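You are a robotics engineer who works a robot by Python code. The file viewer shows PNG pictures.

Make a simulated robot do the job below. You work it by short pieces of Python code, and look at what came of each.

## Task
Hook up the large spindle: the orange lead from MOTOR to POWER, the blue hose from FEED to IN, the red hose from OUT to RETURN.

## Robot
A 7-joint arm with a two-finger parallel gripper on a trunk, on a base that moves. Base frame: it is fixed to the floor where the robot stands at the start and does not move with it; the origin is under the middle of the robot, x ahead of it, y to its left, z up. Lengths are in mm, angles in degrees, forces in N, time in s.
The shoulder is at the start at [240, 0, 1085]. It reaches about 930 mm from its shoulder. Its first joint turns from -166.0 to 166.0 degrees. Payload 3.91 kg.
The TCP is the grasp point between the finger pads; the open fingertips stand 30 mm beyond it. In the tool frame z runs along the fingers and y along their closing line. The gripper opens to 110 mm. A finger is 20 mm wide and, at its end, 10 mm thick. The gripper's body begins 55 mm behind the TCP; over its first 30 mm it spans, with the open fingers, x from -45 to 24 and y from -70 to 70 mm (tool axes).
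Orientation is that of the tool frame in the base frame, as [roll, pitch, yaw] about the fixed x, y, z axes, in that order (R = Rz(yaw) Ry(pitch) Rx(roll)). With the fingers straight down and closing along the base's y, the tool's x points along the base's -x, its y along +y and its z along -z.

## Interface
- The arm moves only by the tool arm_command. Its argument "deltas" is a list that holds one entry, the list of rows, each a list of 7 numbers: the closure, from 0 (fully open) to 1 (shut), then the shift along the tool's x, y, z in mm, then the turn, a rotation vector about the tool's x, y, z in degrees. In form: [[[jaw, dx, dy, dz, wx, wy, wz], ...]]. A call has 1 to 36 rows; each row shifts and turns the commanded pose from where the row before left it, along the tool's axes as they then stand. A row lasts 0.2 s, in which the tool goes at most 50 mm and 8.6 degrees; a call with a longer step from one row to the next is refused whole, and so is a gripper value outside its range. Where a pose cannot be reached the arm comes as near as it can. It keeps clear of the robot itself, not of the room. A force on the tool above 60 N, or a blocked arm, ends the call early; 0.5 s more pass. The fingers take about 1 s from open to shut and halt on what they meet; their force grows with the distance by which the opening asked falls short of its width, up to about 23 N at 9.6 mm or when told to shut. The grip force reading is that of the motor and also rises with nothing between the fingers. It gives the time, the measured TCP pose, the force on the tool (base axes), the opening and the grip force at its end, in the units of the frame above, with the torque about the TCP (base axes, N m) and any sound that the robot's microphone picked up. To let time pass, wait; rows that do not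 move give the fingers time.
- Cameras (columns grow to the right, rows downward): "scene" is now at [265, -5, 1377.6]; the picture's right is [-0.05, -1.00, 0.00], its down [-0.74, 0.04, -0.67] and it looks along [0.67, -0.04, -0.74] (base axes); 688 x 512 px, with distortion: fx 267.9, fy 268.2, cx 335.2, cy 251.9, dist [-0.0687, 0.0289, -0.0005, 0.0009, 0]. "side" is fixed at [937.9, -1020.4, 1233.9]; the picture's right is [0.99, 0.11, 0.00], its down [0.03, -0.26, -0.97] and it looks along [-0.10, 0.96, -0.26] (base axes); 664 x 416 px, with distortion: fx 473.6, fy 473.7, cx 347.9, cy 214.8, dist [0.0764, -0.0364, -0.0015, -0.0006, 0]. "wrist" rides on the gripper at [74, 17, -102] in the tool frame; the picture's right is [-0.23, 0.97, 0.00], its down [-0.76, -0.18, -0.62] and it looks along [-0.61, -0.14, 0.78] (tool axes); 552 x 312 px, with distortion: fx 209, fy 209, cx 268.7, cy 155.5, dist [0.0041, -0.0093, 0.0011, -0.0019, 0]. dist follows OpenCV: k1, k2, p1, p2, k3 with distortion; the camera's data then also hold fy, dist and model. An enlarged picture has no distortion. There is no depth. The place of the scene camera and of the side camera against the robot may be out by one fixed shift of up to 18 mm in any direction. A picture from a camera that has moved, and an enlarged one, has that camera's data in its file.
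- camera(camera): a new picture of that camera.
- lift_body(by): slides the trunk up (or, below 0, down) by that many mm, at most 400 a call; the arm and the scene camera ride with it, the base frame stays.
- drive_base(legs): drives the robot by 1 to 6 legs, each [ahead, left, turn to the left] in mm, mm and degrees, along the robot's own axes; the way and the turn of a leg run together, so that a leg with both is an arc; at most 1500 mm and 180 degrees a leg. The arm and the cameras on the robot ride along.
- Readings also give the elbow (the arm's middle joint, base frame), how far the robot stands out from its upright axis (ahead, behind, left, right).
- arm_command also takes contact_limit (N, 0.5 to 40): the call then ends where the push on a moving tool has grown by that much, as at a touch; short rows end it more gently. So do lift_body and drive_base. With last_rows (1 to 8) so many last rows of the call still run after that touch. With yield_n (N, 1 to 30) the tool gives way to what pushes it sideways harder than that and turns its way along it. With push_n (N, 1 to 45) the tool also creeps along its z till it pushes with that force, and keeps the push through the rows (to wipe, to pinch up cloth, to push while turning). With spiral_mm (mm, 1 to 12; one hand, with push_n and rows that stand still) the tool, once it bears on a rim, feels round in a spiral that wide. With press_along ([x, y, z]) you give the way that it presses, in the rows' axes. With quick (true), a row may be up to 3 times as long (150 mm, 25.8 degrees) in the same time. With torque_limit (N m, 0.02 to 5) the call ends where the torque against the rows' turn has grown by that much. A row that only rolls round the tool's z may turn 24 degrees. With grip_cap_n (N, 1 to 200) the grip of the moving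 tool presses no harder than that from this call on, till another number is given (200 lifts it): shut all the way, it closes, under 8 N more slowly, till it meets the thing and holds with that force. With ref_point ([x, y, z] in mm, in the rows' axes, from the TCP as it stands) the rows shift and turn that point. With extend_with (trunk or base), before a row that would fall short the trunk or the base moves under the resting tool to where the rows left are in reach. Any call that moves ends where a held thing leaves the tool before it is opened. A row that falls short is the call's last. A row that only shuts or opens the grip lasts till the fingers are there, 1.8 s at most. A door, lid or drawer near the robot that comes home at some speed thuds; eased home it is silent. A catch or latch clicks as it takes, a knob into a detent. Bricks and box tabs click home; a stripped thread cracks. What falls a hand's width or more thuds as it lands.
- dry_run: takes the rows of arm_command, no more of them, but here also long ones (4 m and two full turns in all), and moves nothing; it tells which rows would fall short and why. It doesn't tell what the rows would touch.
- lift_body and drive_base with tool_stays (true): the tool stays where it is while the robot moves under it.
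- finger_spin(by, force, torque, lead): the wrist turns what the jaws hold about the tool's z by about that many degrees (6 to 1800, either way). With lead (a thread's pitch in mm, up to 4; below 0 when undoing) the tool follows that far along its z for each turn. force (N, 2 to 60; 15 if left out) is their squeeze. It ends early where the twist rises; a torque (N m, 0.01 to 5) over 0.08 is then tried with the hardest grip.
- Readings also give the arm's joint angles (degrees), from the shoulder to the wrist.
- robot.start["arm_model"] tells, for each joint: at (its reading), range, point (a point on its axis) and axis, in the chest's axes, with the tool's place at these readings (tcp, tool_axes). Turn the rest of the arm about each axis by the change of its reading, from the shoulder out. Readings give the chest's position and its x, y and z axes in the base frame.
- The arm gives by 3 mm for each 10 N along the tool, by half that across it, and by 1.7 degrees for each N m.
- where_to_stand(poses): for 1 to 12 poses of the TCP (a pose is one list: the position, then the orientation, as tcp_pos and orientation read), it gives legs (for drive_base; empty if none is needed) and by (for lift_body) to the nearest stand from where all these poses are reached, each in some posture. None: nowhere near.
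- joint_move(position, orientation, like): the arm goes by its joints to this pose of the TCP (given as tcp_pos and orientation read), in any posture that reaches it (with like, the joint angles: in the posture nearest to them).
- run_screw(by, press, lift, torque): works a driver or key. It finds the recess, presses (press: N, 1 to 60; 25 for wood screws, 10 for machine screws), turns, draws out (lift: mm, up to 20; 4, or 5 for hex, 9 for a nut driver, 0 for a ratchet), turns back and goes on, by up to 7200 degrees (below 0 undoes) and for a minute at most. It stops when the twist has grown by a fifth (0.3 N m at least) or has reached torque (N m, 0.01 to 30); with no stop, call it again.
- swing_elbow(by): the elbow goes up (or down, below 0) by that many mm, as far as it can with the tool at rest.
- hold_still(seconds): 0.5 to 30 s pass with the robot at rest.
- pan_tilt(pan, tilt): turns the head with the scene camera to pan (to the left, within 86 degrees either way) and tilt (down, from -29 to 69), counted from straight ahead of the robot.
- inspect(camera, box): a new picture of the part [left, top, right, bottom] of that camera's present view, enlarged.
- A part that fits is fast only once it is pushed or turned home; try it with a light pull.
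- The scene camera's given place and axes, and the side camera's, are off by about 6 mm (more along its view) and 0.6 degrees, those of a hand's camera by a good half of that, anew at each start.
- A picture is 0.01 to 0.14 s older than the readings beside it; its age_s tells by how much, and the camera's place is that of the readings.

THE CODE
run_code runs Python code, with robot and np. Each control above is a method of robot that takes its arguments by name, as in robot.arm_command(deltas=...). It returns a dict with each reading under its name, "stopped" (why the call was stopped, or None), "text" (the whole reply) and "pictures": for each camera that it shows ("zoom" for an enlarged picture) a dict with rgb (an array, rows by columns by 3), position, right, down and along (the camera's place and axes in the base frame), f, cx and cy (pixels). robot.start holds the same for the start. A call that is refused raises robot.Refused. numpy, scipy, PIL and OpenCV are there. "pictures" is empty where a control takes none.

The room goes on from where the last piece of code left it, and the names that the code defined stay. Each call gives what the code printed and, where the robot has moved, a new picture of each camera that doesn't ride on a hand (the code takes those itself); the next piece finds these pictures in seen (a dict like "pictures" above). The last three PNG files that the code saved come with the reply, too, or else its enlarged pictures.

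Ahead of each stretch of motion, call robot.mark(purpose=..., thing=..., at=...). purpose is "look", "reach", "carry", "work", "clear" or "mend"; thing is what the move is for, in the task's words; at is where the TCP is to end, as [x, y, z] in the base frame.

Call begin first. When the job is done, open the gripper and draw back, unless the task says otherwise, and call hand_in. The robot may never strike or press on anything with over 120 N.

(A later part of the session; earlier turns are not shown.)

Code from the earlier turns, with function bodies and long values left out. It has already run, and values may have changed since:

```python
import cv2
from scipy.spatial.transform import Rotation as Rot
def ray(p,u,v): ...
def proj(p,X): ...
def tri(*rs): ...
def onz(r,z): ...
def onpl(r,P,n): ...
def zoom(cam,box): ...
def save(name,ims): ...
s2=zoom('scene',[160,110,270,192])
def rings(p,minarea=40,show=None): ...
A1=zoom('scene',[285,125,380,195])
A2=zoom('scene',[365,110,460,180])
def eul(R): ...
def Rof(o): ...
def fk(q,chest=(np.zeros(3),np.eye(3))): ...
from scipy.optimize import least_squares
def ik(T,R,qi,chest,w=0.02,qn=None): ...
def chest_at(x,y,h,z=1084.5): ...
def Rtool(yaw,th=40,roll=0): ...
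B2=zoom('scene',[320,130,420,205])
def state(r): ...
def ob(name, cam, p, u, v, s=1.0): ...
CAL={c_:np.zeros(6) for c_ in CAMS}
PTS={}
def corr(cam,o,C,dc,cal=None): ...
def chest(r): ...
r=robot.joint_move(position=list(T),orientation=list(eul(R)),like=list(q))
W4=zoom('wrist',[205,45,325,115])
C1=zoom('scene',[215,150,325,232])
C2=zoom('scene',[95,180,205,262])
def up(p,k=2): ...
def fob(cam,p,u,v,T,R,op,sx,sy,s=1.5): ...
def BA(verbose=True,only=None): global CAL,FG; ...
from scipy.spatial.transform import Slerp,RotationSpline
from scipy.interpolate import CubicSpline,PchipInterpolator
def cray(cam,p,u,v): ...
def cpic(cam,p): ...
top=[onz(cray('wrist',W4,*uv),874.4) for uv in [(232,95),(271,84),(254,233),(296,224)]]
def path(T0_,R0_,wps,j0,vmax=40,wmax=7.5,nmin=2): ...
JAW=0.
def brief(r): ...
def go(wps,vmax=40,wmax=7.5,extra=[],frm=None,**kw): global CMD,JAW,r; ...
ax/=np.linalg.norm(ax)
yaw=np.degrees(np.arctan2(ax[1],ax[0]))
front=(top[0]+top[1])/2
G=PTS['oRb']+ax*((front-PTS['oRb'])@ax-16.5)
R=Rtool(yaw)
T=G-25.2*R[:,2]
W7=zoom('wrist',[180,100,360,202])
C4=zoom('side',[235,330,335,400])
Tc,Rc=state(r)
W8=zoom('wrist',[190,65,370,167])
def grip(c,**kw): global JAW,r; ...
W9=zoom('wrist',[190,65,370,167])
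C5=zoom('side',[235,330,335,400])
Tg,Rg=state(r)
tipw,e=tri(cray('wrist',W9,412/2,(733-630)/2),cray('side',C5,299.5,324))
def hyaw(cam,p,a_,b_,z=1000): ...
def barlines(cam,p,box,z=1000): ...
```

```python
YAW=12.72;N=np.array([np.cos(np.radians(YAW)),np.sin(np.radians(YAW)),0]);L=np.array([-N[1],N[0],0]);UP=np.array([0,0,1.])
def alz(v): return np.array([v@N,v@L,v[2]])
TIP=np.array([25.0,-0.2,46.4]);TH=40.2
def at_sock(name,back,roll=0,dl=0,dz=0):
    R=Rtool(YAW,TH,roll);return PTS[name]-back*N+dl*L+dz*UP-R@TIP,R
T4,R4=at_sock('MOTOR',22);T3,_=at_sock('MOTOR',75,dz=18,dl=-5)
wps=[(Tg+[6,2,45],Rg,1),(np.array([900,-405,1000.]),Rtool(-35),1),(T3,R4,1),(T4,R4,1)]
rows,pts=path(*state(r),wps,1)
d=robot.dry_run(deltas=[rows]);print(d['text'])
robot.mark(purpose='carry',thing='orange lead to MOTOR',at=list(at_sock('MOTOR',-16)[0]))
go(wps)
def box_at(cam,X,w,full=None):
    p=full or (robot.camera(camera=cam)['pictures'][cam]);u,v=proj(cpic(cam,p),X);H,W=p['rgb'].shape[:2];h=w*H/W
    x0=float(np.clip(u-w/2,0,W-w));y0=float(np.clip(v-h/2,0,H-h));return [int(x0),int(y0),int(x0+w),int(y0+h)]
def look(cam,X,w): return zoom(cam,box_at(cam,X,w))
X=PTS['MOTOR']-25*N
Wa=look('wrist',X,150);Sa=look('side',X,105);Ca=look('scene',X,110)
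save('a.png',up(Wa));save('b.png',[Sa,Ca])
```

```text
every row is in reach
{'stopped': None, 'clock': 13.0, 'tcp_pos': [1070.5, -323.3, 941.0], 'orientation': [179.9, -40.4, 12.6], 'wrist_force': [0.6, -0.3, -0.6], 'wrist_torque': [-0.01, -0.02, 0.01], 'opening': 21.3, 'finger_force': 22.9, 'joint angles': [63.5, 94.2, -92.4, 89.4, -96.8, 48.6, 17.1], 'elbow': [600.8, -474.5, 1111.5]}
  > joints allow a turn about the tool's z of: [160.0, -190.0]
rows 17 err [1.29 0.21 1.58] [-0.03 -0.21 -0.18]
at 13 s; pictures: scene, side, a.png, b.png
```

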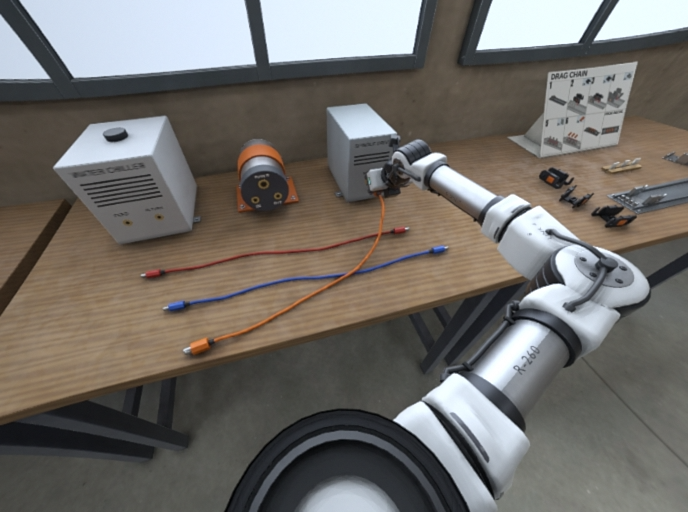

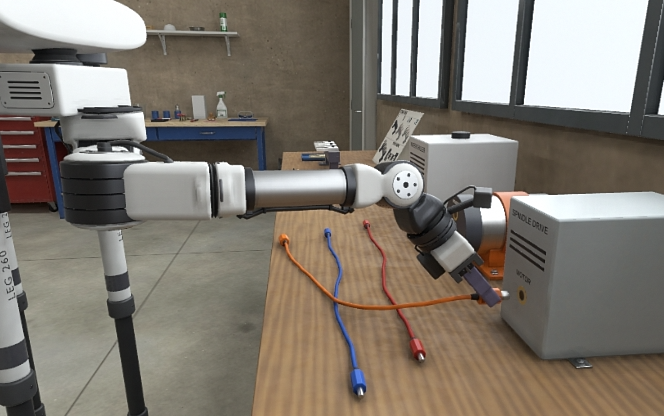

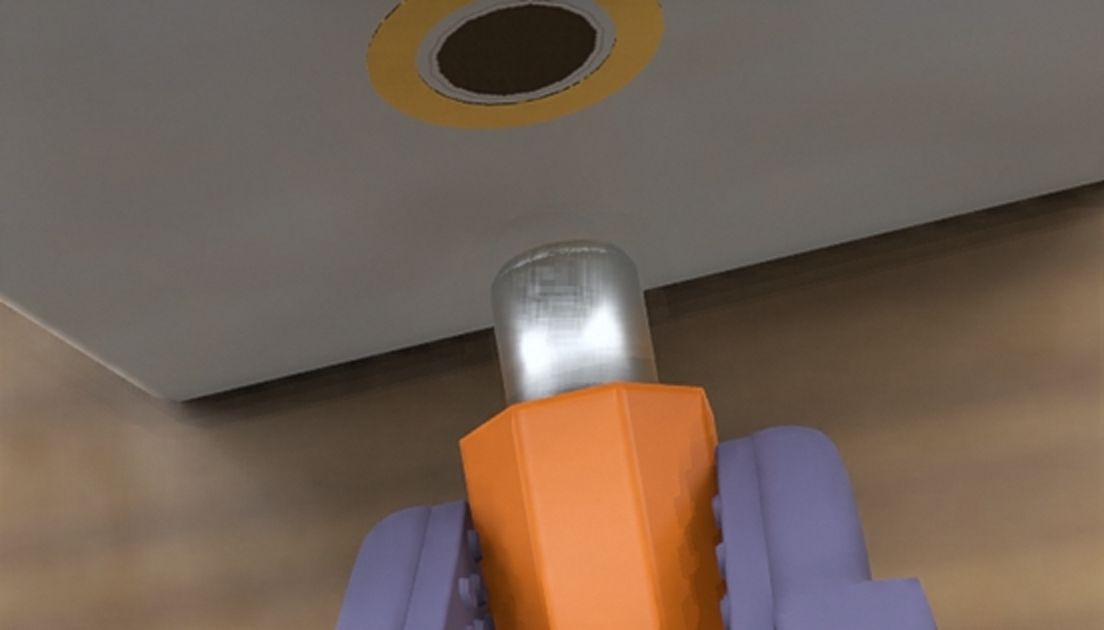

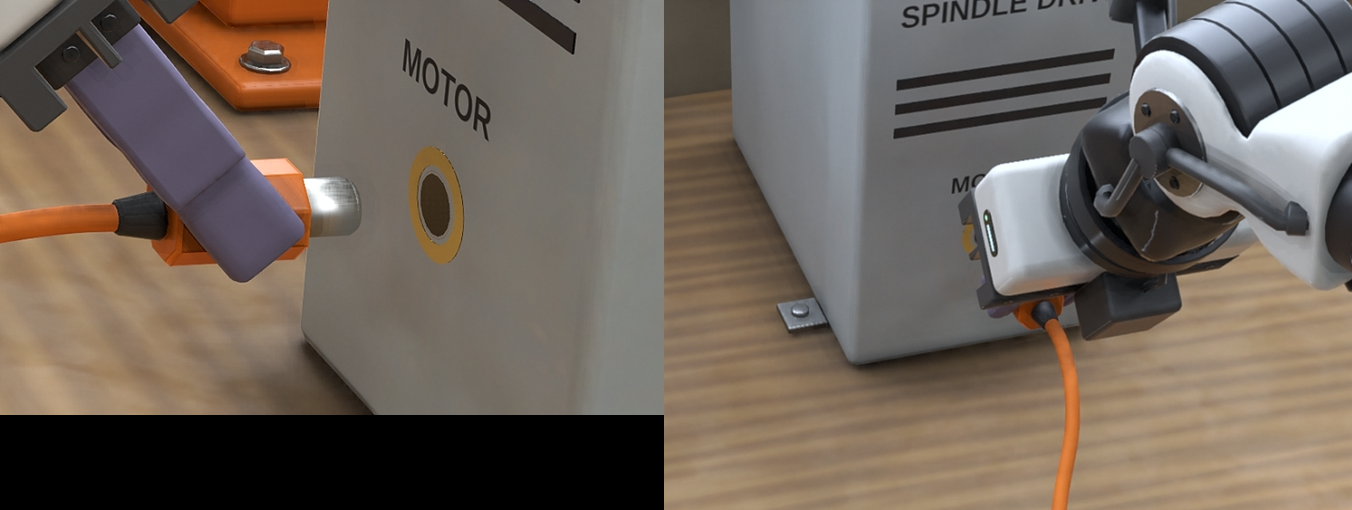

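```python
Tc,Rc=state(r)
Wb=zoom('wrist',[165,8,325,98])
def ringc(cam,p,X,rad,n=None):
    """fit ring centre in the face plane through X (perspective-true); returns centre, radius"""
    im=p['rgb'];hsv=cv2.cvtColor(im,cv2.COLOR_RGB2HSV);cp=cpic(cam,p)
    m=((hsv[...,0]>=16)&(hsv[...,0]<=30)&(hsv[...,1]>125)&(hsv[...,2]>50)).astype(np.uint8)
    m=cv2.morphologyEx(m,cv2.MORPH_CLOSE,np.ones((3,3),np.uint8))
    cs,h=cv2.findContours(m,cv2.RETR_EXTERNAL,cv2.CHAIN_APPROX_NONE)
    uv=proj(cp,X);cs=[c_ for c_ in cs if cv2.contourArea(c_)>100]
    c_=min(cs,key=lambda c_:np.linalg.norm(c_[:,0].mean(0)-uv))[:,0]
    P=np.array([onpl(ray(cp,u,v),X,N) for u,v in c_]);xy=np.c_[(P-X)@L,(P-X)[:,2]]
    s=least_squares(lambda k:np.hypot(*(xy-k[:2]).T)-k[2],[0,0,rad],loss='cauchy',f_scale=.3)
    Xc=X+s.x[0]*L+s.x[1]*UP
    return proj(p if False else cp,Xc),s.x
uv,k=ringc('wrist',Wb,PTS['MOTOR'],13);print(uv,k);ob('MOTOR','wrist',Wb,*uv,1.)
uv2,k=ringc('side',Sa,PTS['MOTOR'],13);print(uv2,k)
BA(only=['MOTOR','POWER','IN','OUT','FEED','RETURN'])
def drawplug(cam,p,T,R,tip,th,dims=(7,16,12,32,12),k=2,axis=None):
    cp=cpic(cam,p);im=up(p,k).copy();t=np.radians(th)
    a_=R@np.array([np.cos(t),0,np.sin(t)]) if axis is None else axis;y_=R[:,1];u_=np.cross(a_,-y_);X=T+R@tip
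    def P(x): return tuple(np.round((proj(cp,x)+.5)*k-.5).astype(int))
    pr,pl,br,bl,tl=dims
    for s,rad,n,ph in ((0,pr-1,24,0),(1.5,pr,24,0),(pl,br/np.cos(np.pi/8),8,np.pi/8),(pl+bl,br/np.cos(np.pi/8),8,np.pi/8),(pl+bl+tl,3.5,16,0)):
        pts=[P(X-s*a_+rad*(np.cos(w+ph)*y_+np.sin(w+ph)*u_)) for w in np.arange(n)*2*np.pi/n]
        cv2.polylines(im,[np.array(pts)],True,(0,255,0),1,cv2.LINE_AA)
    cv2.line(im,P(X-70*a_),P(X+30*a_),(0,255,255),1,cv2.LINE_AA)
    return im
print('tip - socket',alz(Tc+Rc@TIP-PTS['MOTOR']))
save('a.png',drawplug('wrist',Wa,Tc,Rc,TIP,TH));save('b.png',drawplug('side',Sa,Tc,Rc,TIP,TH))
```

```text
[299.83 154.1 ] [-0.84  2.15 13.86]
[435.4 204.6] [ 0.32 -0.12 13.88]
scene [-8.2  -2.87  1.45 -0.16 -0.11 -0.06] [2.3  2.24 1.78 0.19 0.17 0.13]
side [11.19 -1.43  9.93  0.05 -0.06  0.3 ] [2.88 2.34 2.47 0.19 0.19 0.19]
wrist [ 2.83 -1.26  5.63 -0.3  -0.32 -0.05] [0.8  0.94 1.24 0.27 0.23 0.2 ]
finger [ 1.27 10.35 29.87]
IN [1062.83   26.56  921.02] [1.19 1.04 1.8 ]
OUT [1077.13  -35.91  920.86] [1.1  0.99 1.67]
POWER [1069.98   -4.77  967.14] [1.14 1.03 1.7 ]
MOTOR [1139.44 -307.89  920.18] [0.99 0.64 1.3 ]
FEED [987.82 357.12 921.44] [2.03 2.13 2.82]
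RETURN [1005.54  278.82  921.26] [1.82 1.77 2.57]
[('oRt', 'side', 0.95), ('rRb', 'side', 1.3), ('bRb', 'side', 0.95), ('fing', 'wrist', 1.65), ('fing', 'wrist', 0.96), ('fing', 'wrist', 1.63), ('fing', 'wrist', 2.04), ('fing', 'wrist', 1.67), ('fing', 'side', 0.99), ('fing', 'side', 0.98)]
tip - socket [-21.53   0.17   1.69]
at 13 s; pictures: a.png, b.png
```

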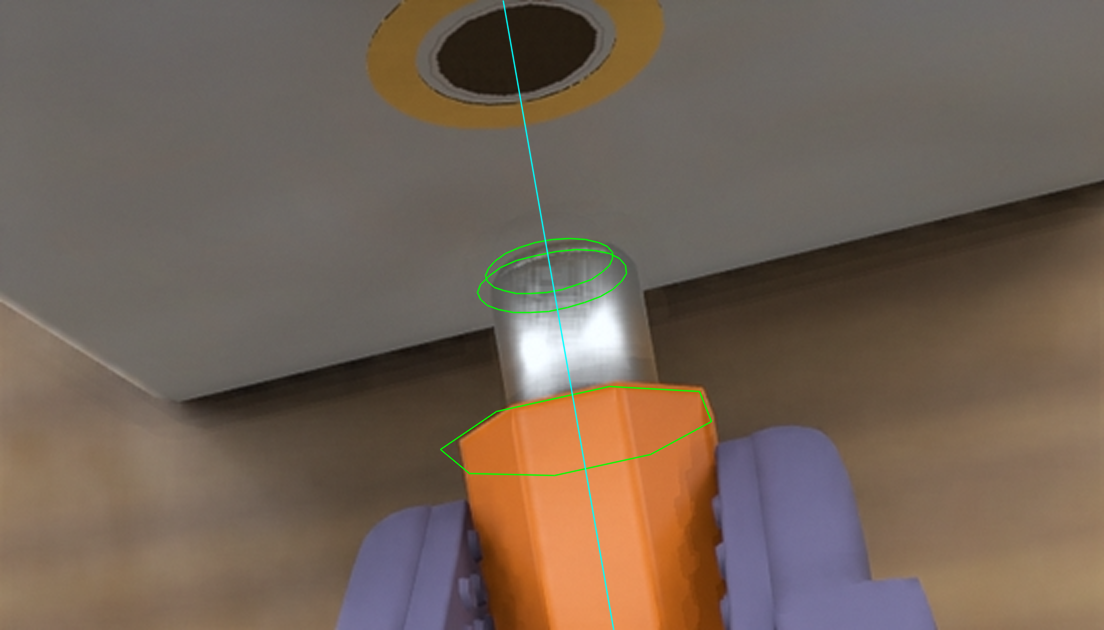

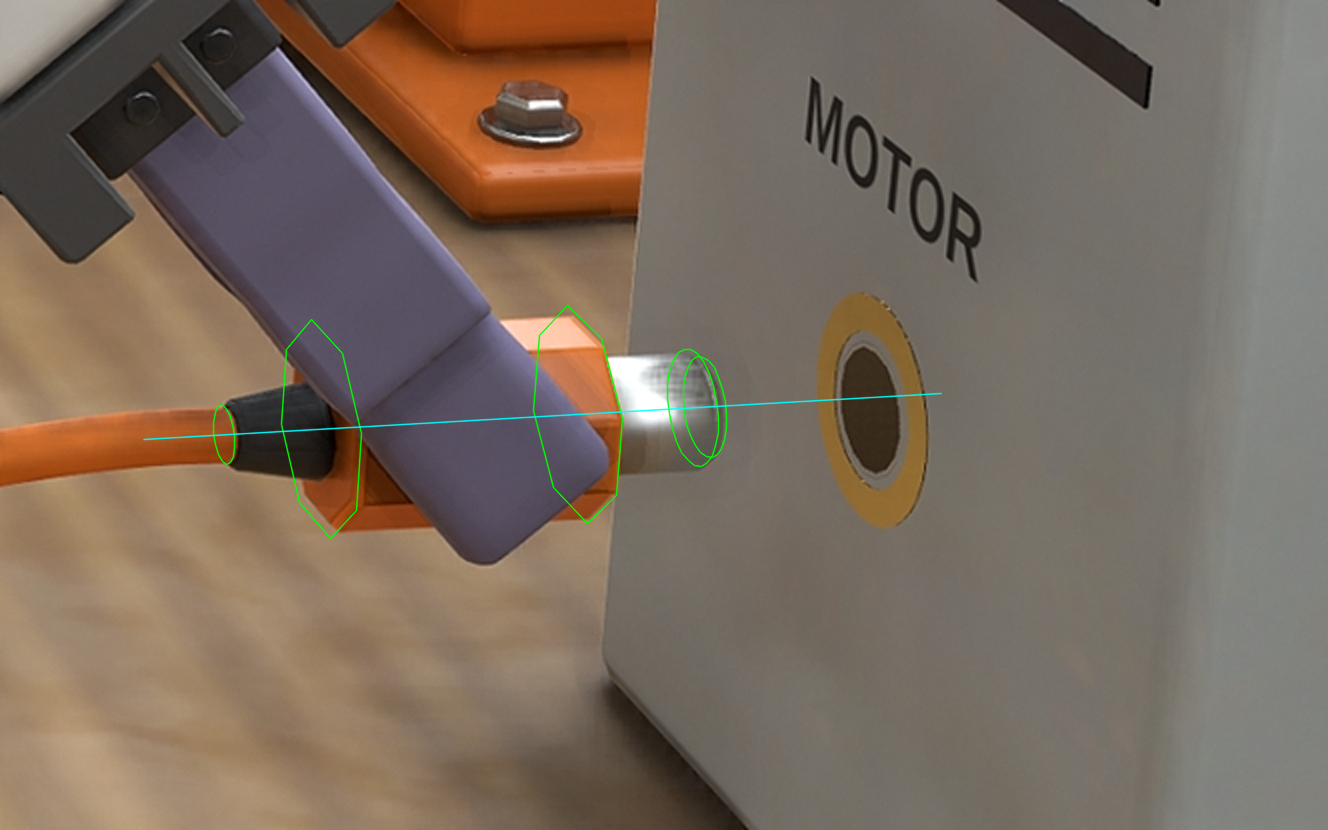

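```python
def line_rows(T_,R_,pts,jaw,R2=None):
    rows=[];p=np.array(T_,float);Rm=R_
    for i,p2 in enumerate(pts):
        Rn=R2 if (R2 is not None) else Rm
        rows.append([float(jaw)]+[float(x) for x in Rm.T@(p2-p)]+[float(x) for x in np.degrees(Rot.from_matrix(Rm.T@Rn).as_rotvec())]);p=p2;Rm=Rn
    return rows
def depth(name):
    T_,R_=state(r);return alz(T_+R_@TIP-PTS[name])
def insert(name,dl,dz,gap,pin=16,over=5,lim=18,roll=0):
    global r
    T_,R_=state(r);Rt=Rtool(YAW,TH,roll);base=T_+R_@TIP-Rt@TIP+dl*L+dz*UP
    ss=[5,10]+list(np.arange(14,gap+pin+over+.1,3.5))
    pts=[base+s*N-(dl*L+dz*UP)*max(0,1-s/10) for s in ss]
    r=robot.arm_command(deltas=[line_rows(T_,R_,pts,JAW,Rt)],contact_limit=lim);brief(r);print('tip-socket',depth(name),'F',alz(np.array(r['wrist_force'])))
robot.mark(purpose='work',thing='orange lead into MOTOR',at=list(at_sock('MOTOR',-16)[0]))
insert('MOTOR',0.6,-1.2,21.5)
X=PTS['MOTOR']-15*N
Wa=look('wrist',X,150);Sa=look('side',X,105)
save('a.png',up(Wa));save('b.png',up(Sa))
```

```text
{'stopped': None, 'clock': 15.7, 'tcp_pos': [1106.1, -315.1, 940.1], 'orientation': [-179.9, -39.5, 13.0], 'wrist_force': [-12.3, -2.6, 0.2], 'wrist_torque': [-0.05, 0.2, 0.0], 'opening': 21.3, 'finger_force': 23.3, 'joint angles': [57.0, 93.3, -92.0, 80.1, -94.2, 49.8, 12.5], 'elbow': [632.3, -453.6, 1103.9]}
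  > joints allow a turn about the tool's z of: [160.0, -180.0]
  > heard: snap
tip-socket [14.69  0.83  0.02] F [-12.57   0.17   0.2 ]
at 16 s; pictures: scene, side, a.png, b.png
```

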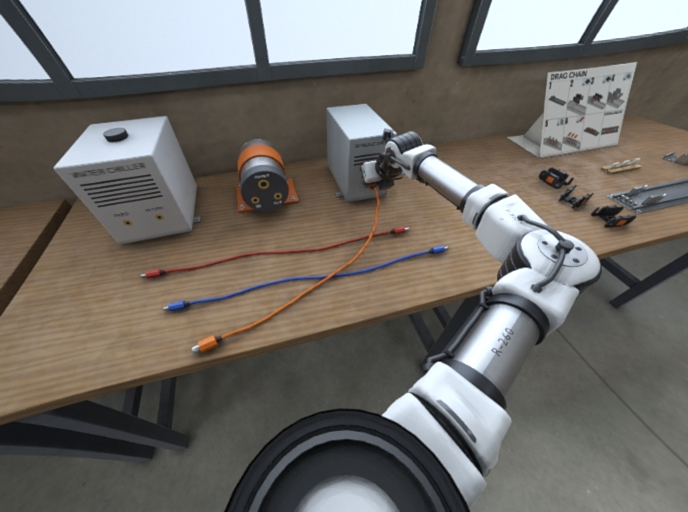

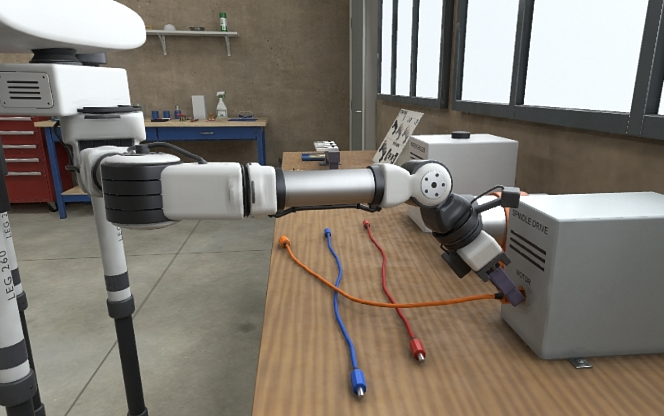

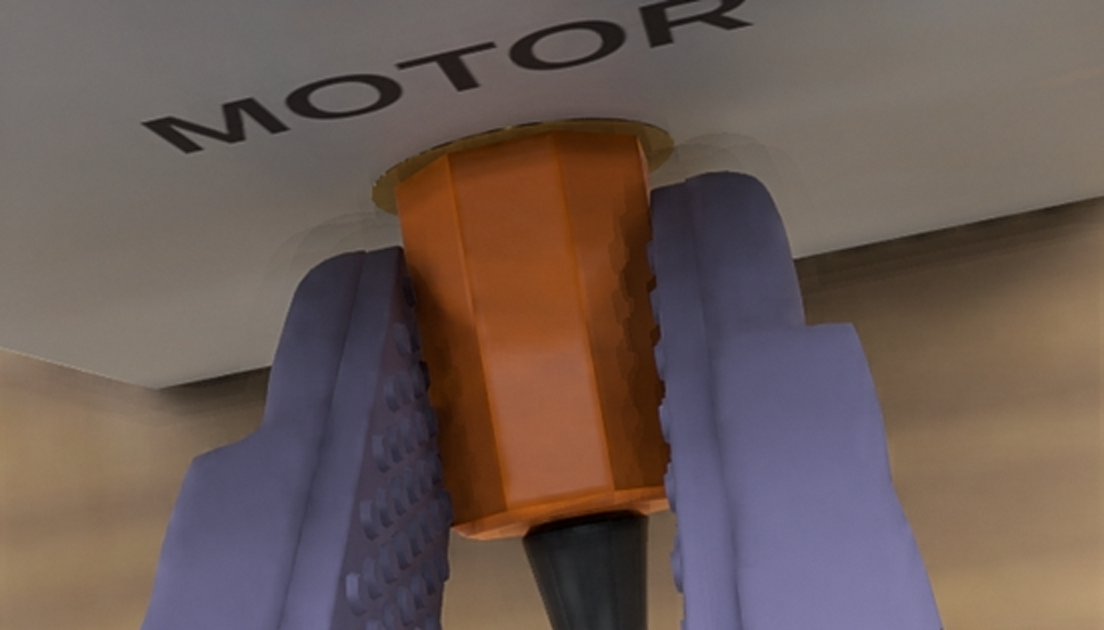

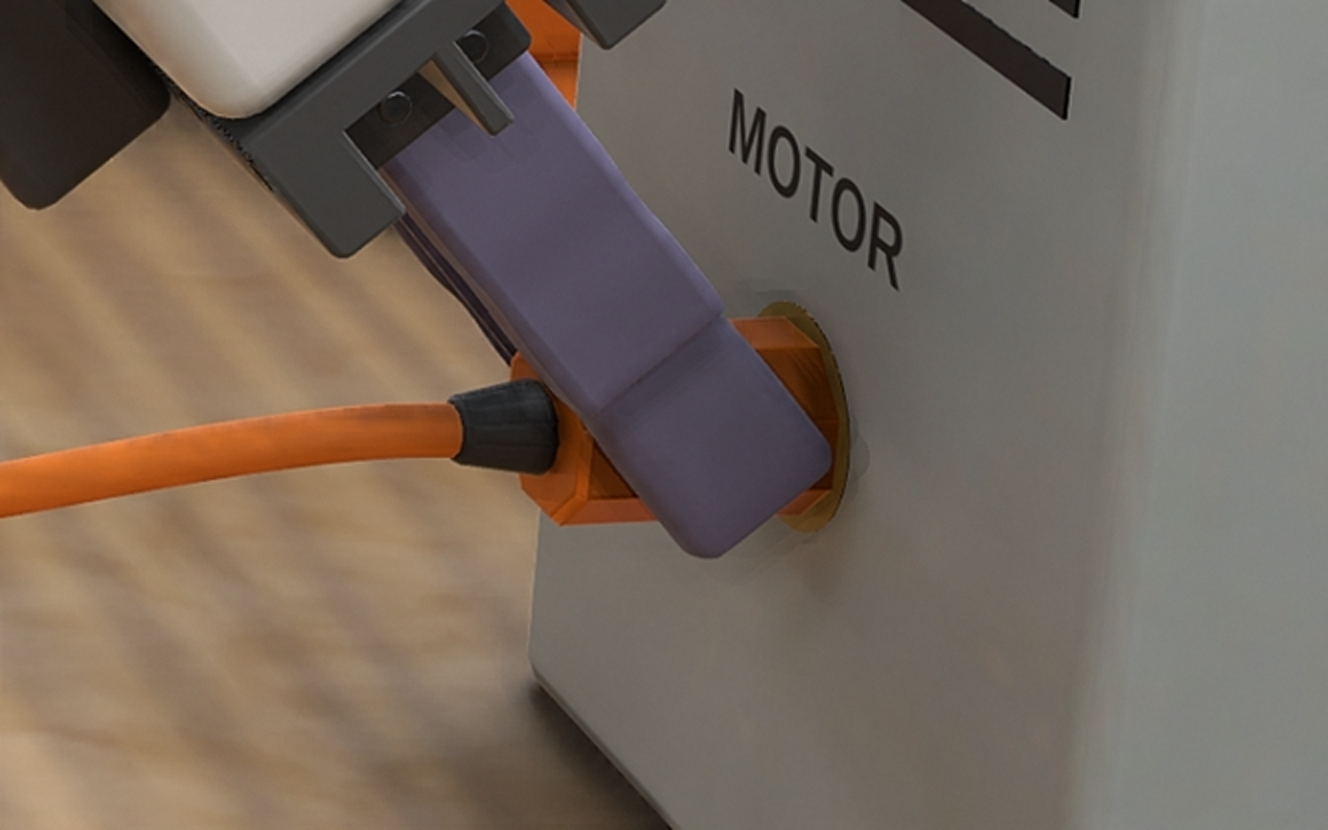

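```python
def shift(d,n=2,still=2,jaw=None,**kw):
    global r,JAW
    T_,R_=state(r);j=JAW if jaw is None else jaw
    rows=line_rows(T_,R_,[T_+d*(i+1)/n for i in range(n)],j)+[[float(j),0,0,0,0,0,0]]*still
    r=robot.arm_command(deltas=[rows],**kw);JAW=j;brief(r)
robot.mark(purpose='work',thing='orange lead in MOTOR, light pull',at=r['tcp_pos'])
shift(-3*N);print(depth('MOTOR'),alz(np.array(r['wrist_force'])))
```

```text
{'stopped': None, 'clock': 16.5, 'tcp_pos': [1106.0, -315.0, 939.8], 'orientation': [-180.0, -40.0, 13.0], 'wrist_force': [-3.1, -1.7, 1.2], 'wrist_torque': [-0.01, 0.05, -0.05], 'opening': 21.3, 'finger_force': 23.1, 'joint angles': [57.4, 93.3, -92.1, 80.7, -94.7, 49.3, 13.0], 'elbow': [631.8, -452.0, 1105.9]}
  > mean force: [-3.95, -1.6, 1.05]
  > joints allow a turn about the tool's z of: [160.0, -180.0]
[14.79  0.87  0.15] [-3.4  -0.98  1.2 ]
at 17 s; pictures: scene, side
```

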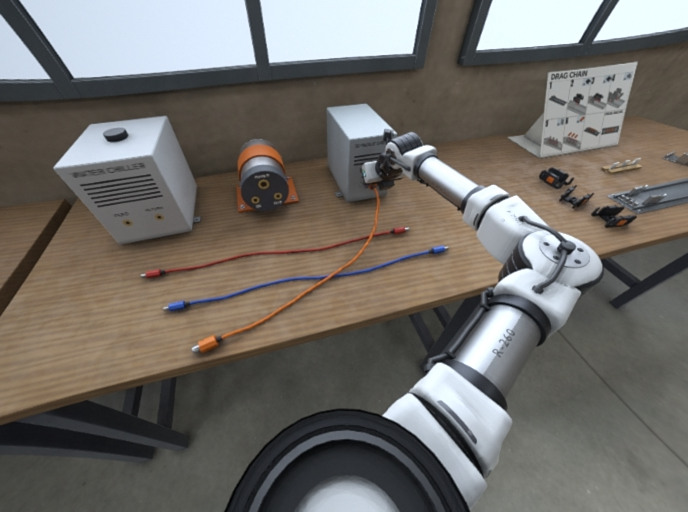

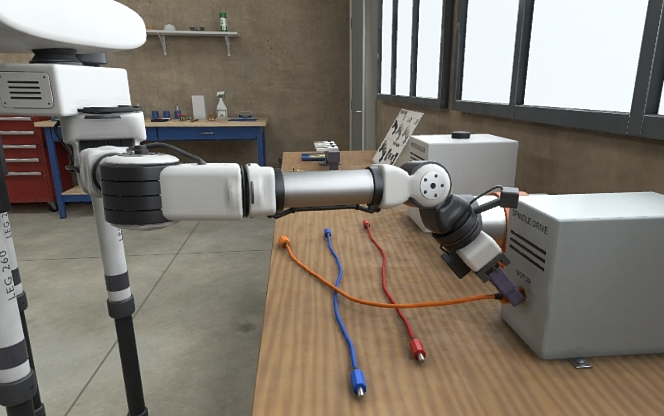

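```python
shift(-3*N);print(depth('MOTOR'),alz(np.array(r['wrist_force'])))
D1=look('scene',np.array([680,60,862.]),100);D2=look('side',np.array([680,60,862.]),100)
Sa=look('side',PTS['MOTOR']-15*N,105)
save('a.png',[D1,D2]);save('b.png',Sa)
```

```text
{'stopped': None, 'clock': 17.4, 'tcp_pos': [1105.9, -315.0, 939.6], 'orientation': [179.9, -40.4, 13.1], 'wrist_force': [2.3, 0.0, 2.0], 'wrist_torque': [0.03, -0.12, -0.06], 'opening': 21.3, 'finger_force': 22.9, 'joint angles': [57.6, 93.2, -92.1, 81.0, -95.0, 48.9, 13.3], 'elbow': [631.1, -454.8, 1103.6]}
  > mean force: [2.12, -0.69, 1.65]
  > joints allow a turn about the tool's z of: [160.0, -180.0]
[14.83  0.9   0.29] [ 2.24 -0.51  2.  ]
at 17 s; pictures: scene, side, a.png, b.png
```

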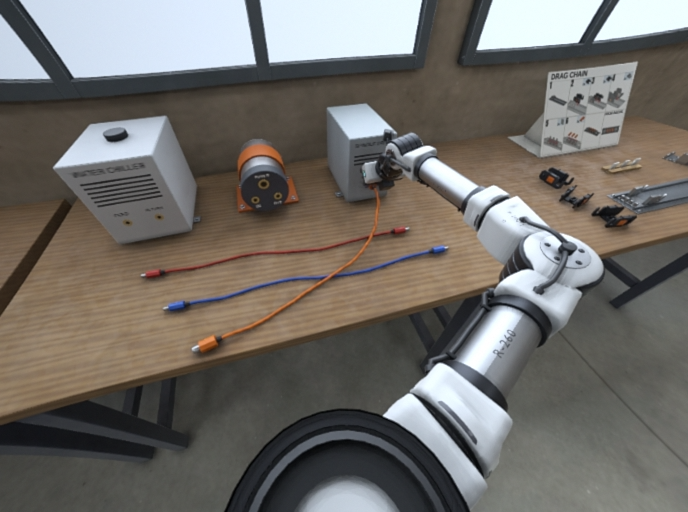

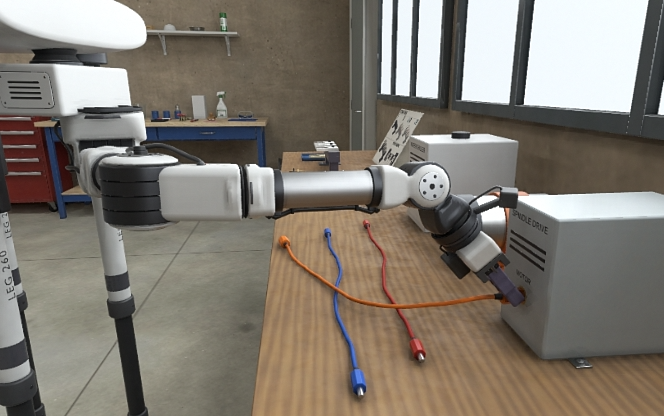

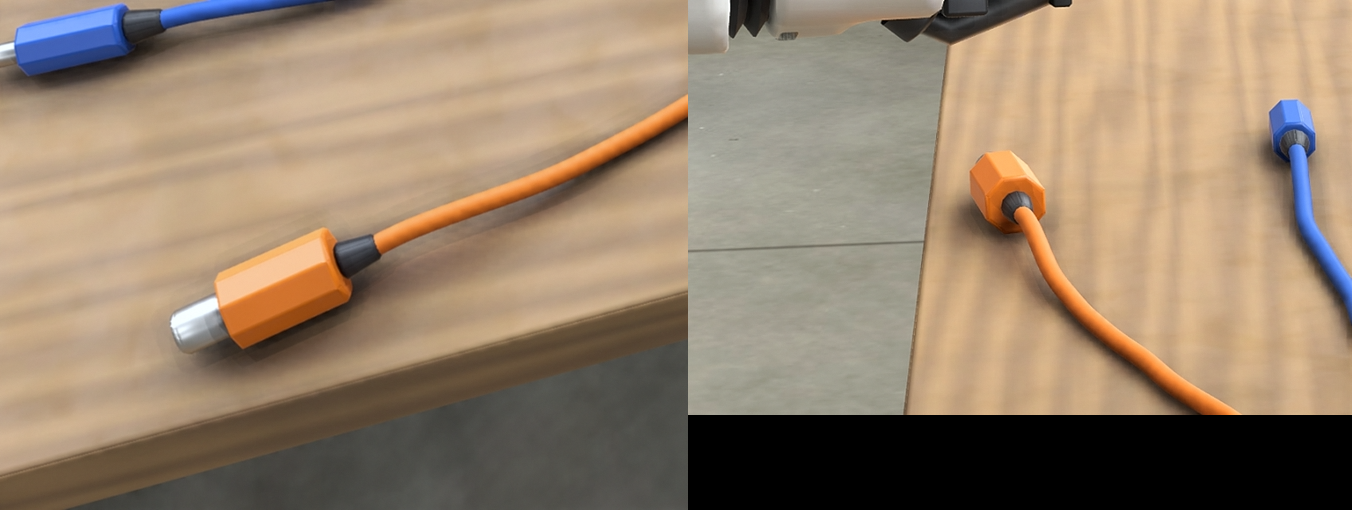

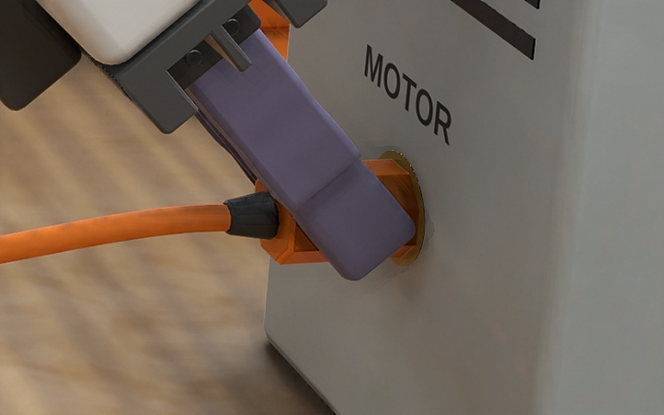

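```python
b_,e=tri(cray('scene',D1,378,244),cray('side',D2,1021-688,213));t_=onz(cray('scene',D1,177,337),862.6);print(b_,e,t_,np.linalg.norm(t_-b_))
ax=t_-b_;ax[2]=0;ax/=np.linalg.norm(ax);yaw=np.degrees(np.arctan2(ax[1],ax[0]));print(yaw)
G=b_+28*ax;G[2]=862.4;R=Rtool(yaw);T=G-25.2*R[:,2]
Tc,Rc=state(r)
wps=[(Tc-55*Rc[:,2],Rc,.6),(np.array([930,-250,1030.]),Rtool(45),.6),(T-75*R[:,2],R,.58)]
JAW=.6
rows,pts=path(Tc,Rc,wps,.6)
print(robot.dry_run(deltas=[rows])['text'],len(rows))
q=np.array(r['joint angles'])
for p_,R_ in pts[::2]+pts[-1:]:
    q,e=ik(p_,R_,q,chest(r));print(np.round(p_),np.round(q),round(e,1),np.round(fk(q,chest(r))[2][3]))
robot.mark(purpose='clear',thing='orange lead in MOTOR',at=list(wps[0][0]))
grip(.62)
robot.mark(purpose='reach',thing='orange lead, other plug',at=list(T))
go(wps)
Wa=look('wrist',G,130);Sa=look('side',PTS['MOTOR']-15*N,105)
save('a.png',up(Wa));save('b.png',Sa)
```

```text
[682.21  53.22 863.72] [0.0, 0.0] [656.73 107.13 862.6 ] 59.64035602570987
115.2940924820988
every row is in reach 17
[1099. -318.  950.] [ 59.  94. -91.  83. -95.  49.  14.] 0.0 [ 625. -458. 1110.]
[1049. -319.  994.] [ 67.  96. -87.  92. -89.  53.   8.] 0.0 [ 583. -483. 1127.]
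[ 980. -285. 1022.] [ 74.  95. -80. 103. -80.  59.  -5.] 0.0 [ 543. -502. 1121.]
[ 916. -240. 1030.] [ 78.  92. -76. 112. -73.  63. -15.] 0.0 [ 521. -511. 1106.]
[ 860. -193. 1026.] [ 78.  89. -74. 119. -68.  67. -24.] 0.0 [ 517. -513. 1089.]
[ 808. -140. 1015.] [ 76.  87. -74. 125. -64.  70. -30.] 0.0 [ 530. -509. 1073.]
[759. -79. 993.] [ 70.  84. -76. 131. -63.  71. -35.] 0.0 [ 563. -495. 1059.]
[715. -12. 959.] [ 60.  82. -81. 134. -65.  69. -38.] 0.0 [ 617. -462. 1043.]
[698.  20. 939.] [ 55.  81. -84. 133. -68.  68. -40.] 0.0 [ 645. -438. 1034.]
[698.  20. 939.] [ 55.  81. -84. 133. -68.  68. -40.] 0.0 [ 645. -438. 1034.]
{'stopped': None, 'clock': 18.2, 'tcp_pos': [1103.4, -315.6, 940.0], 'orientation': [-179.8, -39.8, 12.9], 'wrist_force': [-0.1, 0.0, 0.5], 'wrist_torque': [0.03, 0.02, -0.01], 'opening': 42.3, 'finger_force': 0.1, 'joint angles': [57.6, 93.3, -92.2, 81.1, -94.8, 49.3, 13.3], 'elbow': [631.1, -454.8, 1103.6]}
  > mean force: [1.09, -0.26, 0.67]
  > joints allow a turn about the tool's z of: [160.0, -180.0]
{'stopped': None, 'clock': 22.0, 'tcp_pos': [698.6, 21.7, 937.1], 'orientation': [179.8, -39.8, 115.4], 'wrist_force': [0.1, -0.1, 0.9], 'wrist_torque': [-0.02, -0.02, -0.03], 'opening': 45.3, 'finger_force': 0.1, 'joint angles': [54.6, 82.5, -85.1, 133.5, -67.4, 67.1, -40.6], 'elbow': [643.4, -440.3, 1040.6]}
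  > joints allow a turn about the tool's z of: [250.0, -140.0]
rows 17 err [ 0.84  1.39 -2.06] [-0.12 -0.22 -0.02]
at 22 s; pictures: scene, side, a.png, b.png
```

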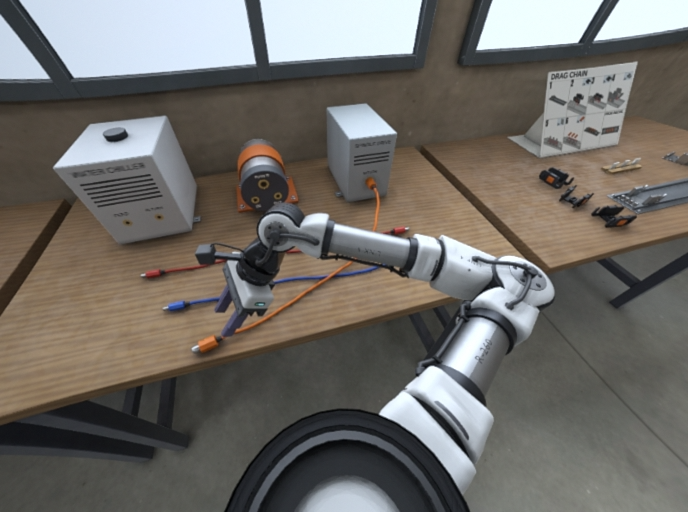

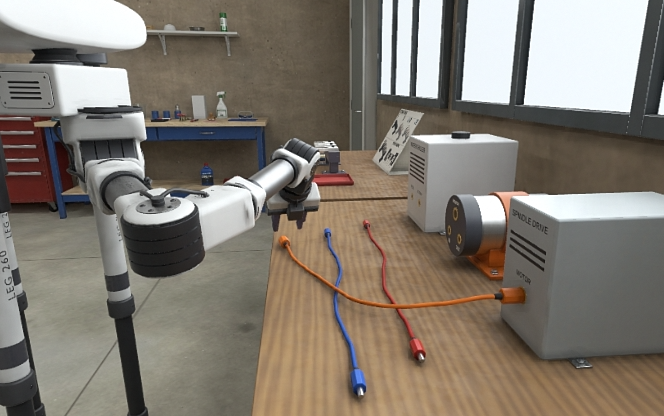

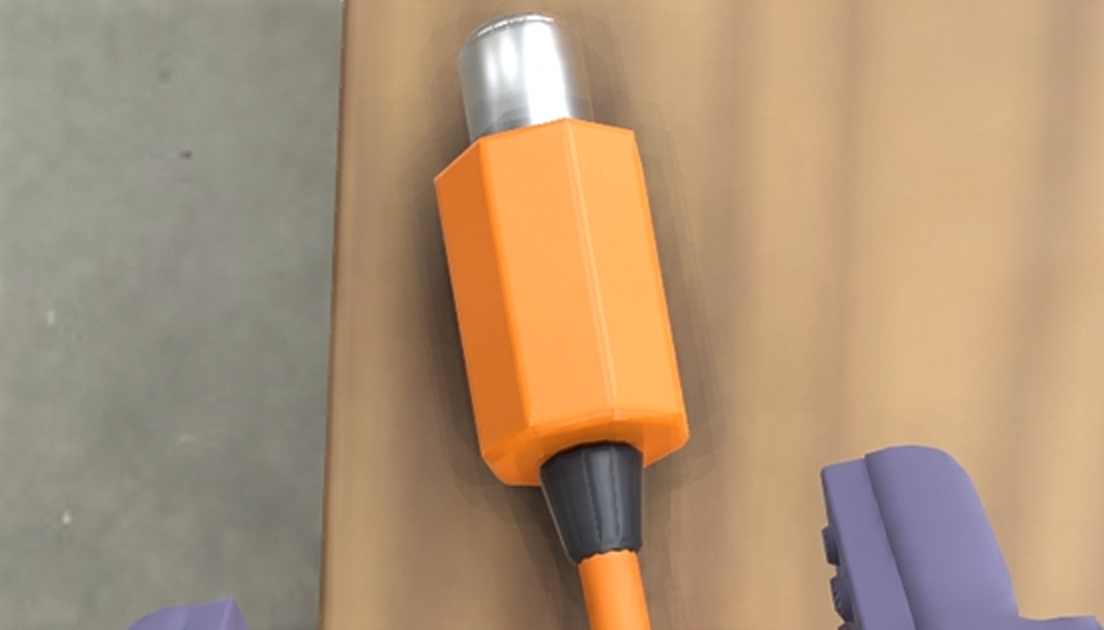

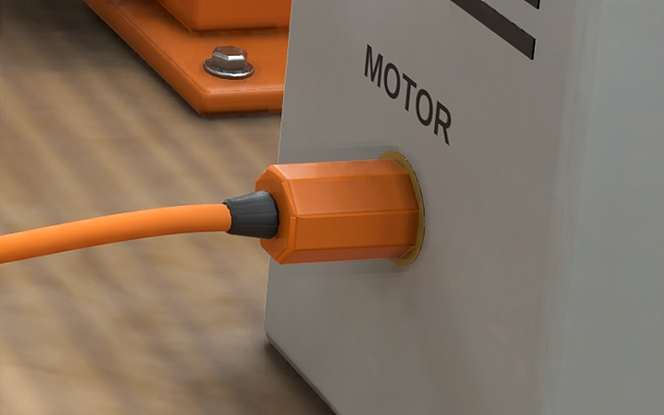

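```python
b2=onz(cray('wrist',Wa,608/2-.25,560/2-.25),862.4);t2=onz(cray('wrist',Wa,511/2-.25,44/2-.25),862.4)
print(b2,t2,np.linalg.norm(t2-b2),b_,t_)
ob('oLb2','wrist',Wa,608/2-.25,560/2-.25,1.5);ob('oLb2','scene',D1,378,244,2);ob('oLb2','side',D2,1021-688,213,3)
ax=t2-b2;ax/=np.linalg.norm(ax);yaw=np.degrees(np.arctan2(ax[1],ax[0]));print(yaw)
G=b2+26.5*ax;R=Rtool(yaw);T=G-25.2*R[:,2]-0.6*R[:,1]
go([(T-25*R[:,2],R,.58),(T,R,.58)],vmax=25)
W8=zoom('wrist',[190,65,370,167]);save('a.png',up(W8))
```

```text
[682.74  53.98 862.4 ] [657.2  106.78 862.4 ] 58.651164994172305 [682.21  53.22 863.72] [656.73 107.13 862.6 ]
115.81378692262327
{'stopped': None, 'clock': 23.5, 'tcp_pos': [677.9, 60.2, 879.7], 'orientation': [179.7, -39.8, 115.8], 'wrist_force': [0.5, -2.1, 1.5], 'wrist_torque': [-0.03, 0.03, 0.03], 'opening': 45.3, 'finger_force': 0.1, 'joint angles': [49.0, 79.9, -94.4, 134.2, -78.2, 60.2, -36.1], 'elbow': [670.4, -413.2, 1018.2]}
  > joints allow a turn about the tool's z of: [250.0, -130.0]
rows 5 err [ 0.19 -2.79 -2.  ] [-0.08 -0.29 -0.21]
at 23 s; pictures: scene, side, a.png
```

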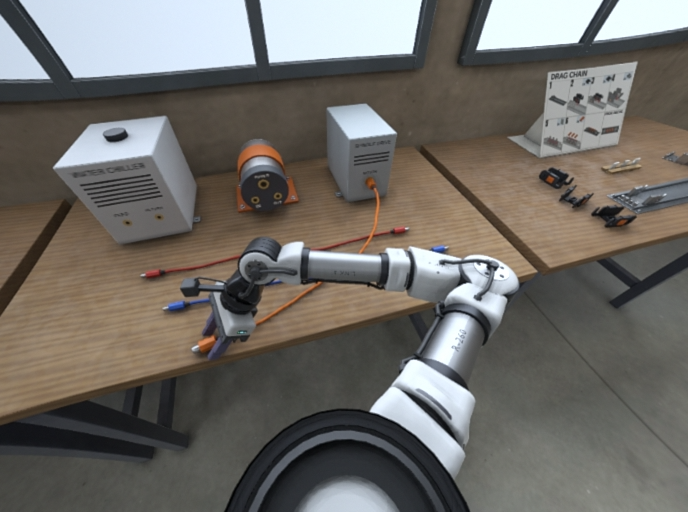

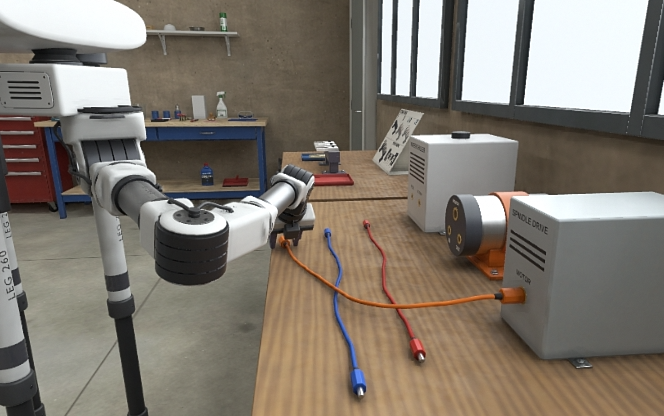

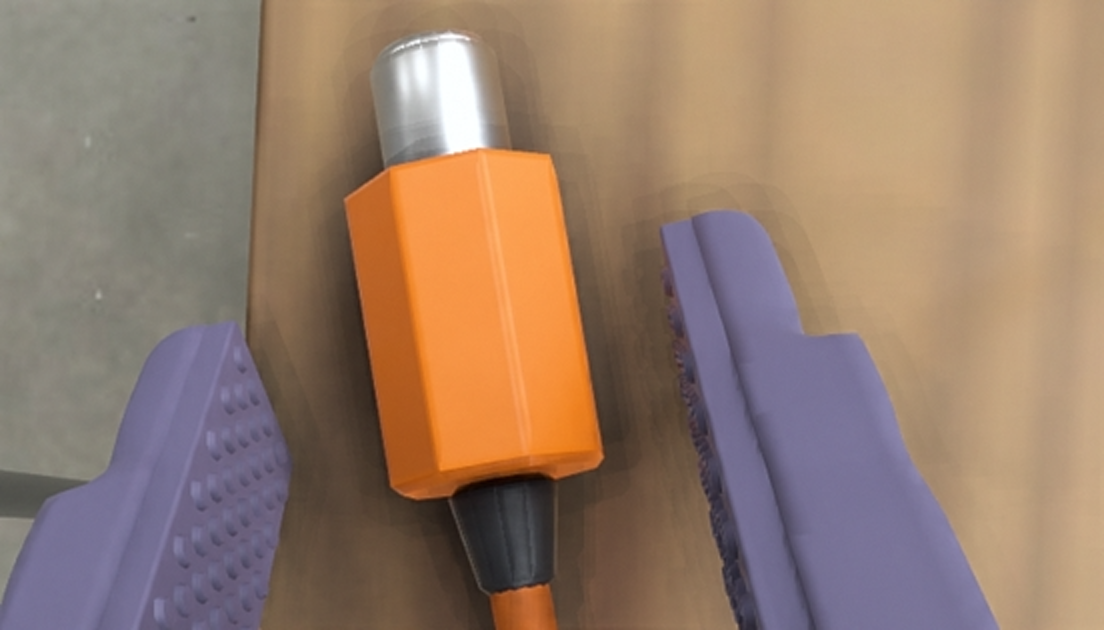

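```python
Tc,Rc=state(r)
rows=line_rows(Tc,Rc,[Tc+1.5*UP+0.5*ax],.66)+[[1.,0,0,0,0,0,0]]
r=robot.arm_command(deltas=[rows]);JAW=1.;brief(r)
Tg,Rg=state(r)
W9b=zoom('wrist',[190,65,370,167])
def tip_from_wrist(p,u,v,T_,R_,z):
    X=onz(cray('wrist',p,u,v),z);return R_.T@(X-T_)
save('a.png',np.vstack([up(W9),up(W9b)]))
```

```text
{'stopped': None, 'clock': 24.2, 'tcp_pos': [677.3, 61.7, 881.2], 'orientation': [179.7, -40.3, 116.0], 'wrist_force': [-0.1, -0.4, 1.4], 'wrist_torque': [0.01, 0.0, 0.0], 'opening': 21.2, 'finger_force': 23.1, 'joint angles': [49.0, 79.7, -94.4, 134.4, -78.3, 59.9, -36.1], 'elbow': [668.6, -411.5, 1015.2]}
  > joints allow a turn about the tool's z of: [250.0, -130.0]
at 24 s; pictures: scene, side, a.png
```

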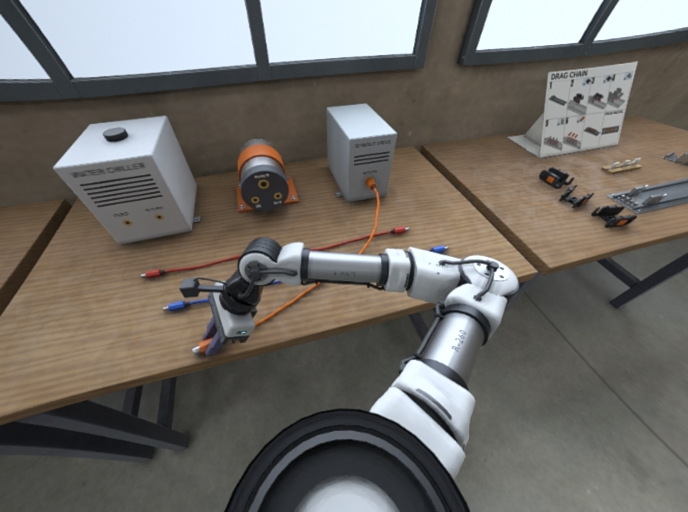

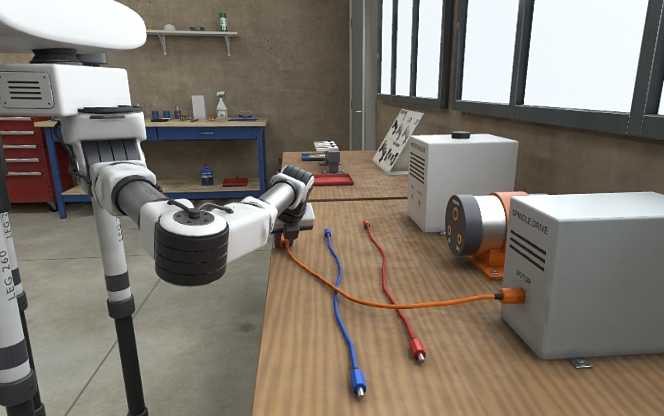

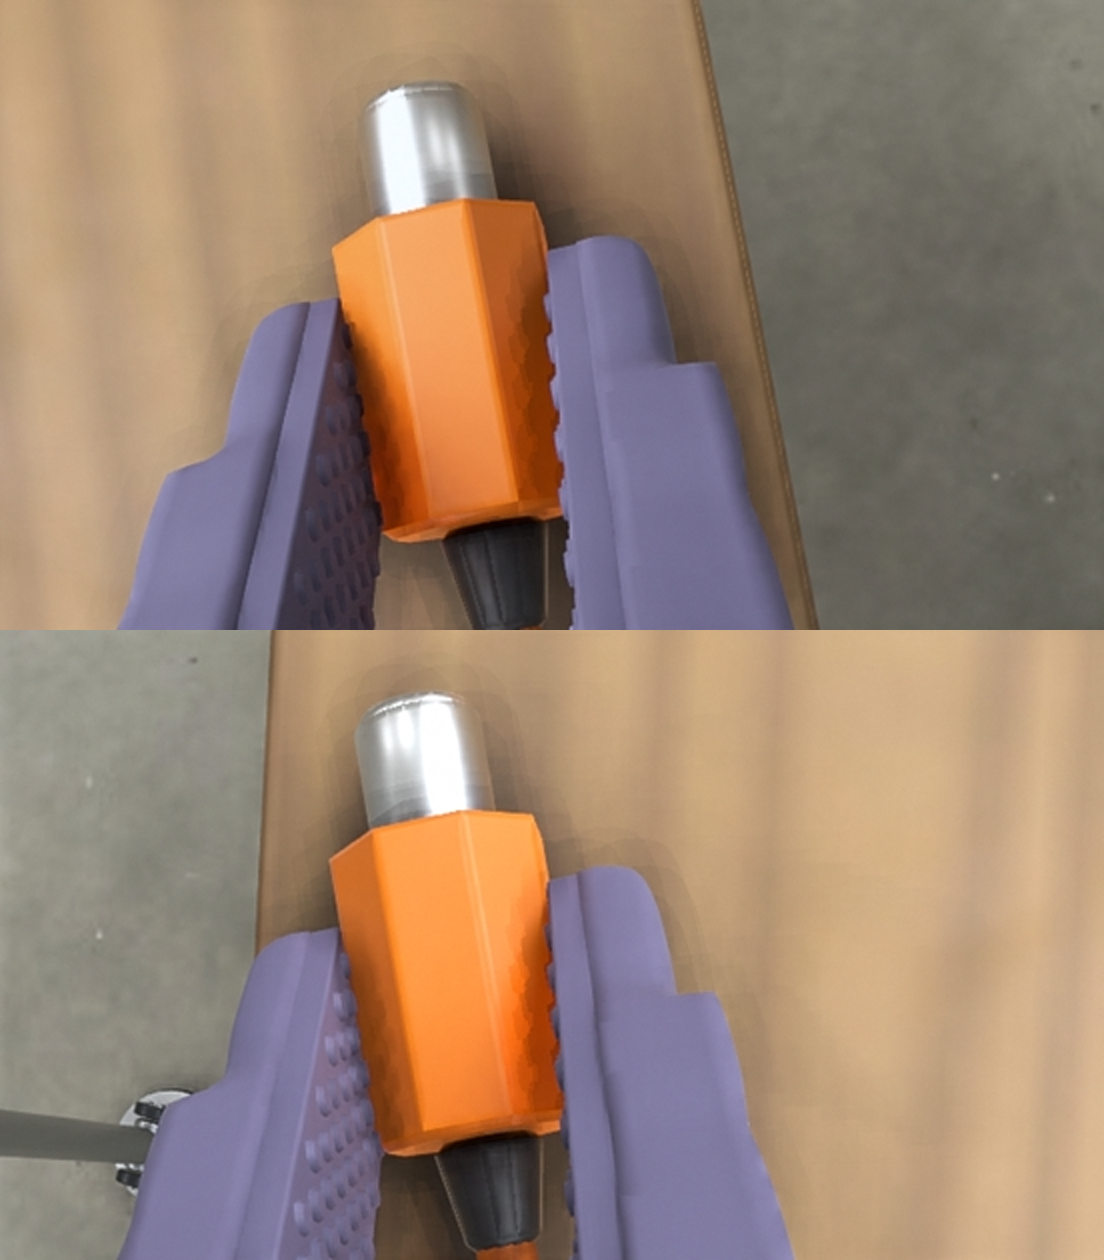

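```python
TIP=np.array([26.5,0.6,47.7]);TH=40.2
T4,R4=at_sock('POWER',22);T3,_=at_sock('POWER',80,dz=12,dl=6)
wps=[(Tg+[10,-6,45],Rg,1),(np.array([810,35,1000.]),Rtool(62),1),(T3,R4,1),(T4,R4,1)]
rows,pts=path(*state(r),wps,1)
print(robot.dry_run(deltas=[rows])['text'])
robot.mark(purpose='carry',thing='orange lead to POWER',at=list(at_sock('POWER',-15)[0]))
go(wps)
def check(name,dims=(7,16,12,32,12),rad=13.8):
    global Wa,Sa
    T_,R_=state(r);X=PTS[name]-14*N
    Wa=look('wrist',X,170);Sa=look('side',X-10*N,105)
    print('tip-socket',depth(name))
    for cam,p in (('wrist',Wa),('side',Sa)):
        try: print(cam,ringc(cam,p,PTS[name],rad))
        except Exception as e: print(cam,e)
    save('a.png',drawplug('wrist',Wa,T_,R_,TIP,TH,dims));save('b.png',drawplug('side',Sa,T_,R_,TIP,TH,dims))
check('POWER')
```

```text
every row is in reach
{'stopped': None, 'clock': 28.2, 'tcp_pos': [999.2, -18.7, 986.5], 'orientation': [179.7, -40.2, 13.0], 'wrist_force': [0.2, 0.3, -0.6], 'wrist_torque': [-0.03, 0.01, 0.0], 'opening': 21.1, 'finger_force': 22.8, 'joint angles': [39.9, 103.6, -91.1, 108.4, -113.3, 63.8, 64.6], 'elbow': [700.6, -364.6, 1168.6]}
  > joints allow a turn about the tool's z of: [150.0, -240.0]
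rows 18 err [0.59 1.56 0.03] [-0.22 -0.05  0.09]
tip-socket [-21.08   1.39   0.04]
wrist (array([268.8 ,  94.99]), array([-0.47,  0.16, 14.23]))
side (array([406.04, 205.98]), array([ 0.17, -0.03, 14.34]))
at 28 s; pictures: scene, side, a.png, b.png
```

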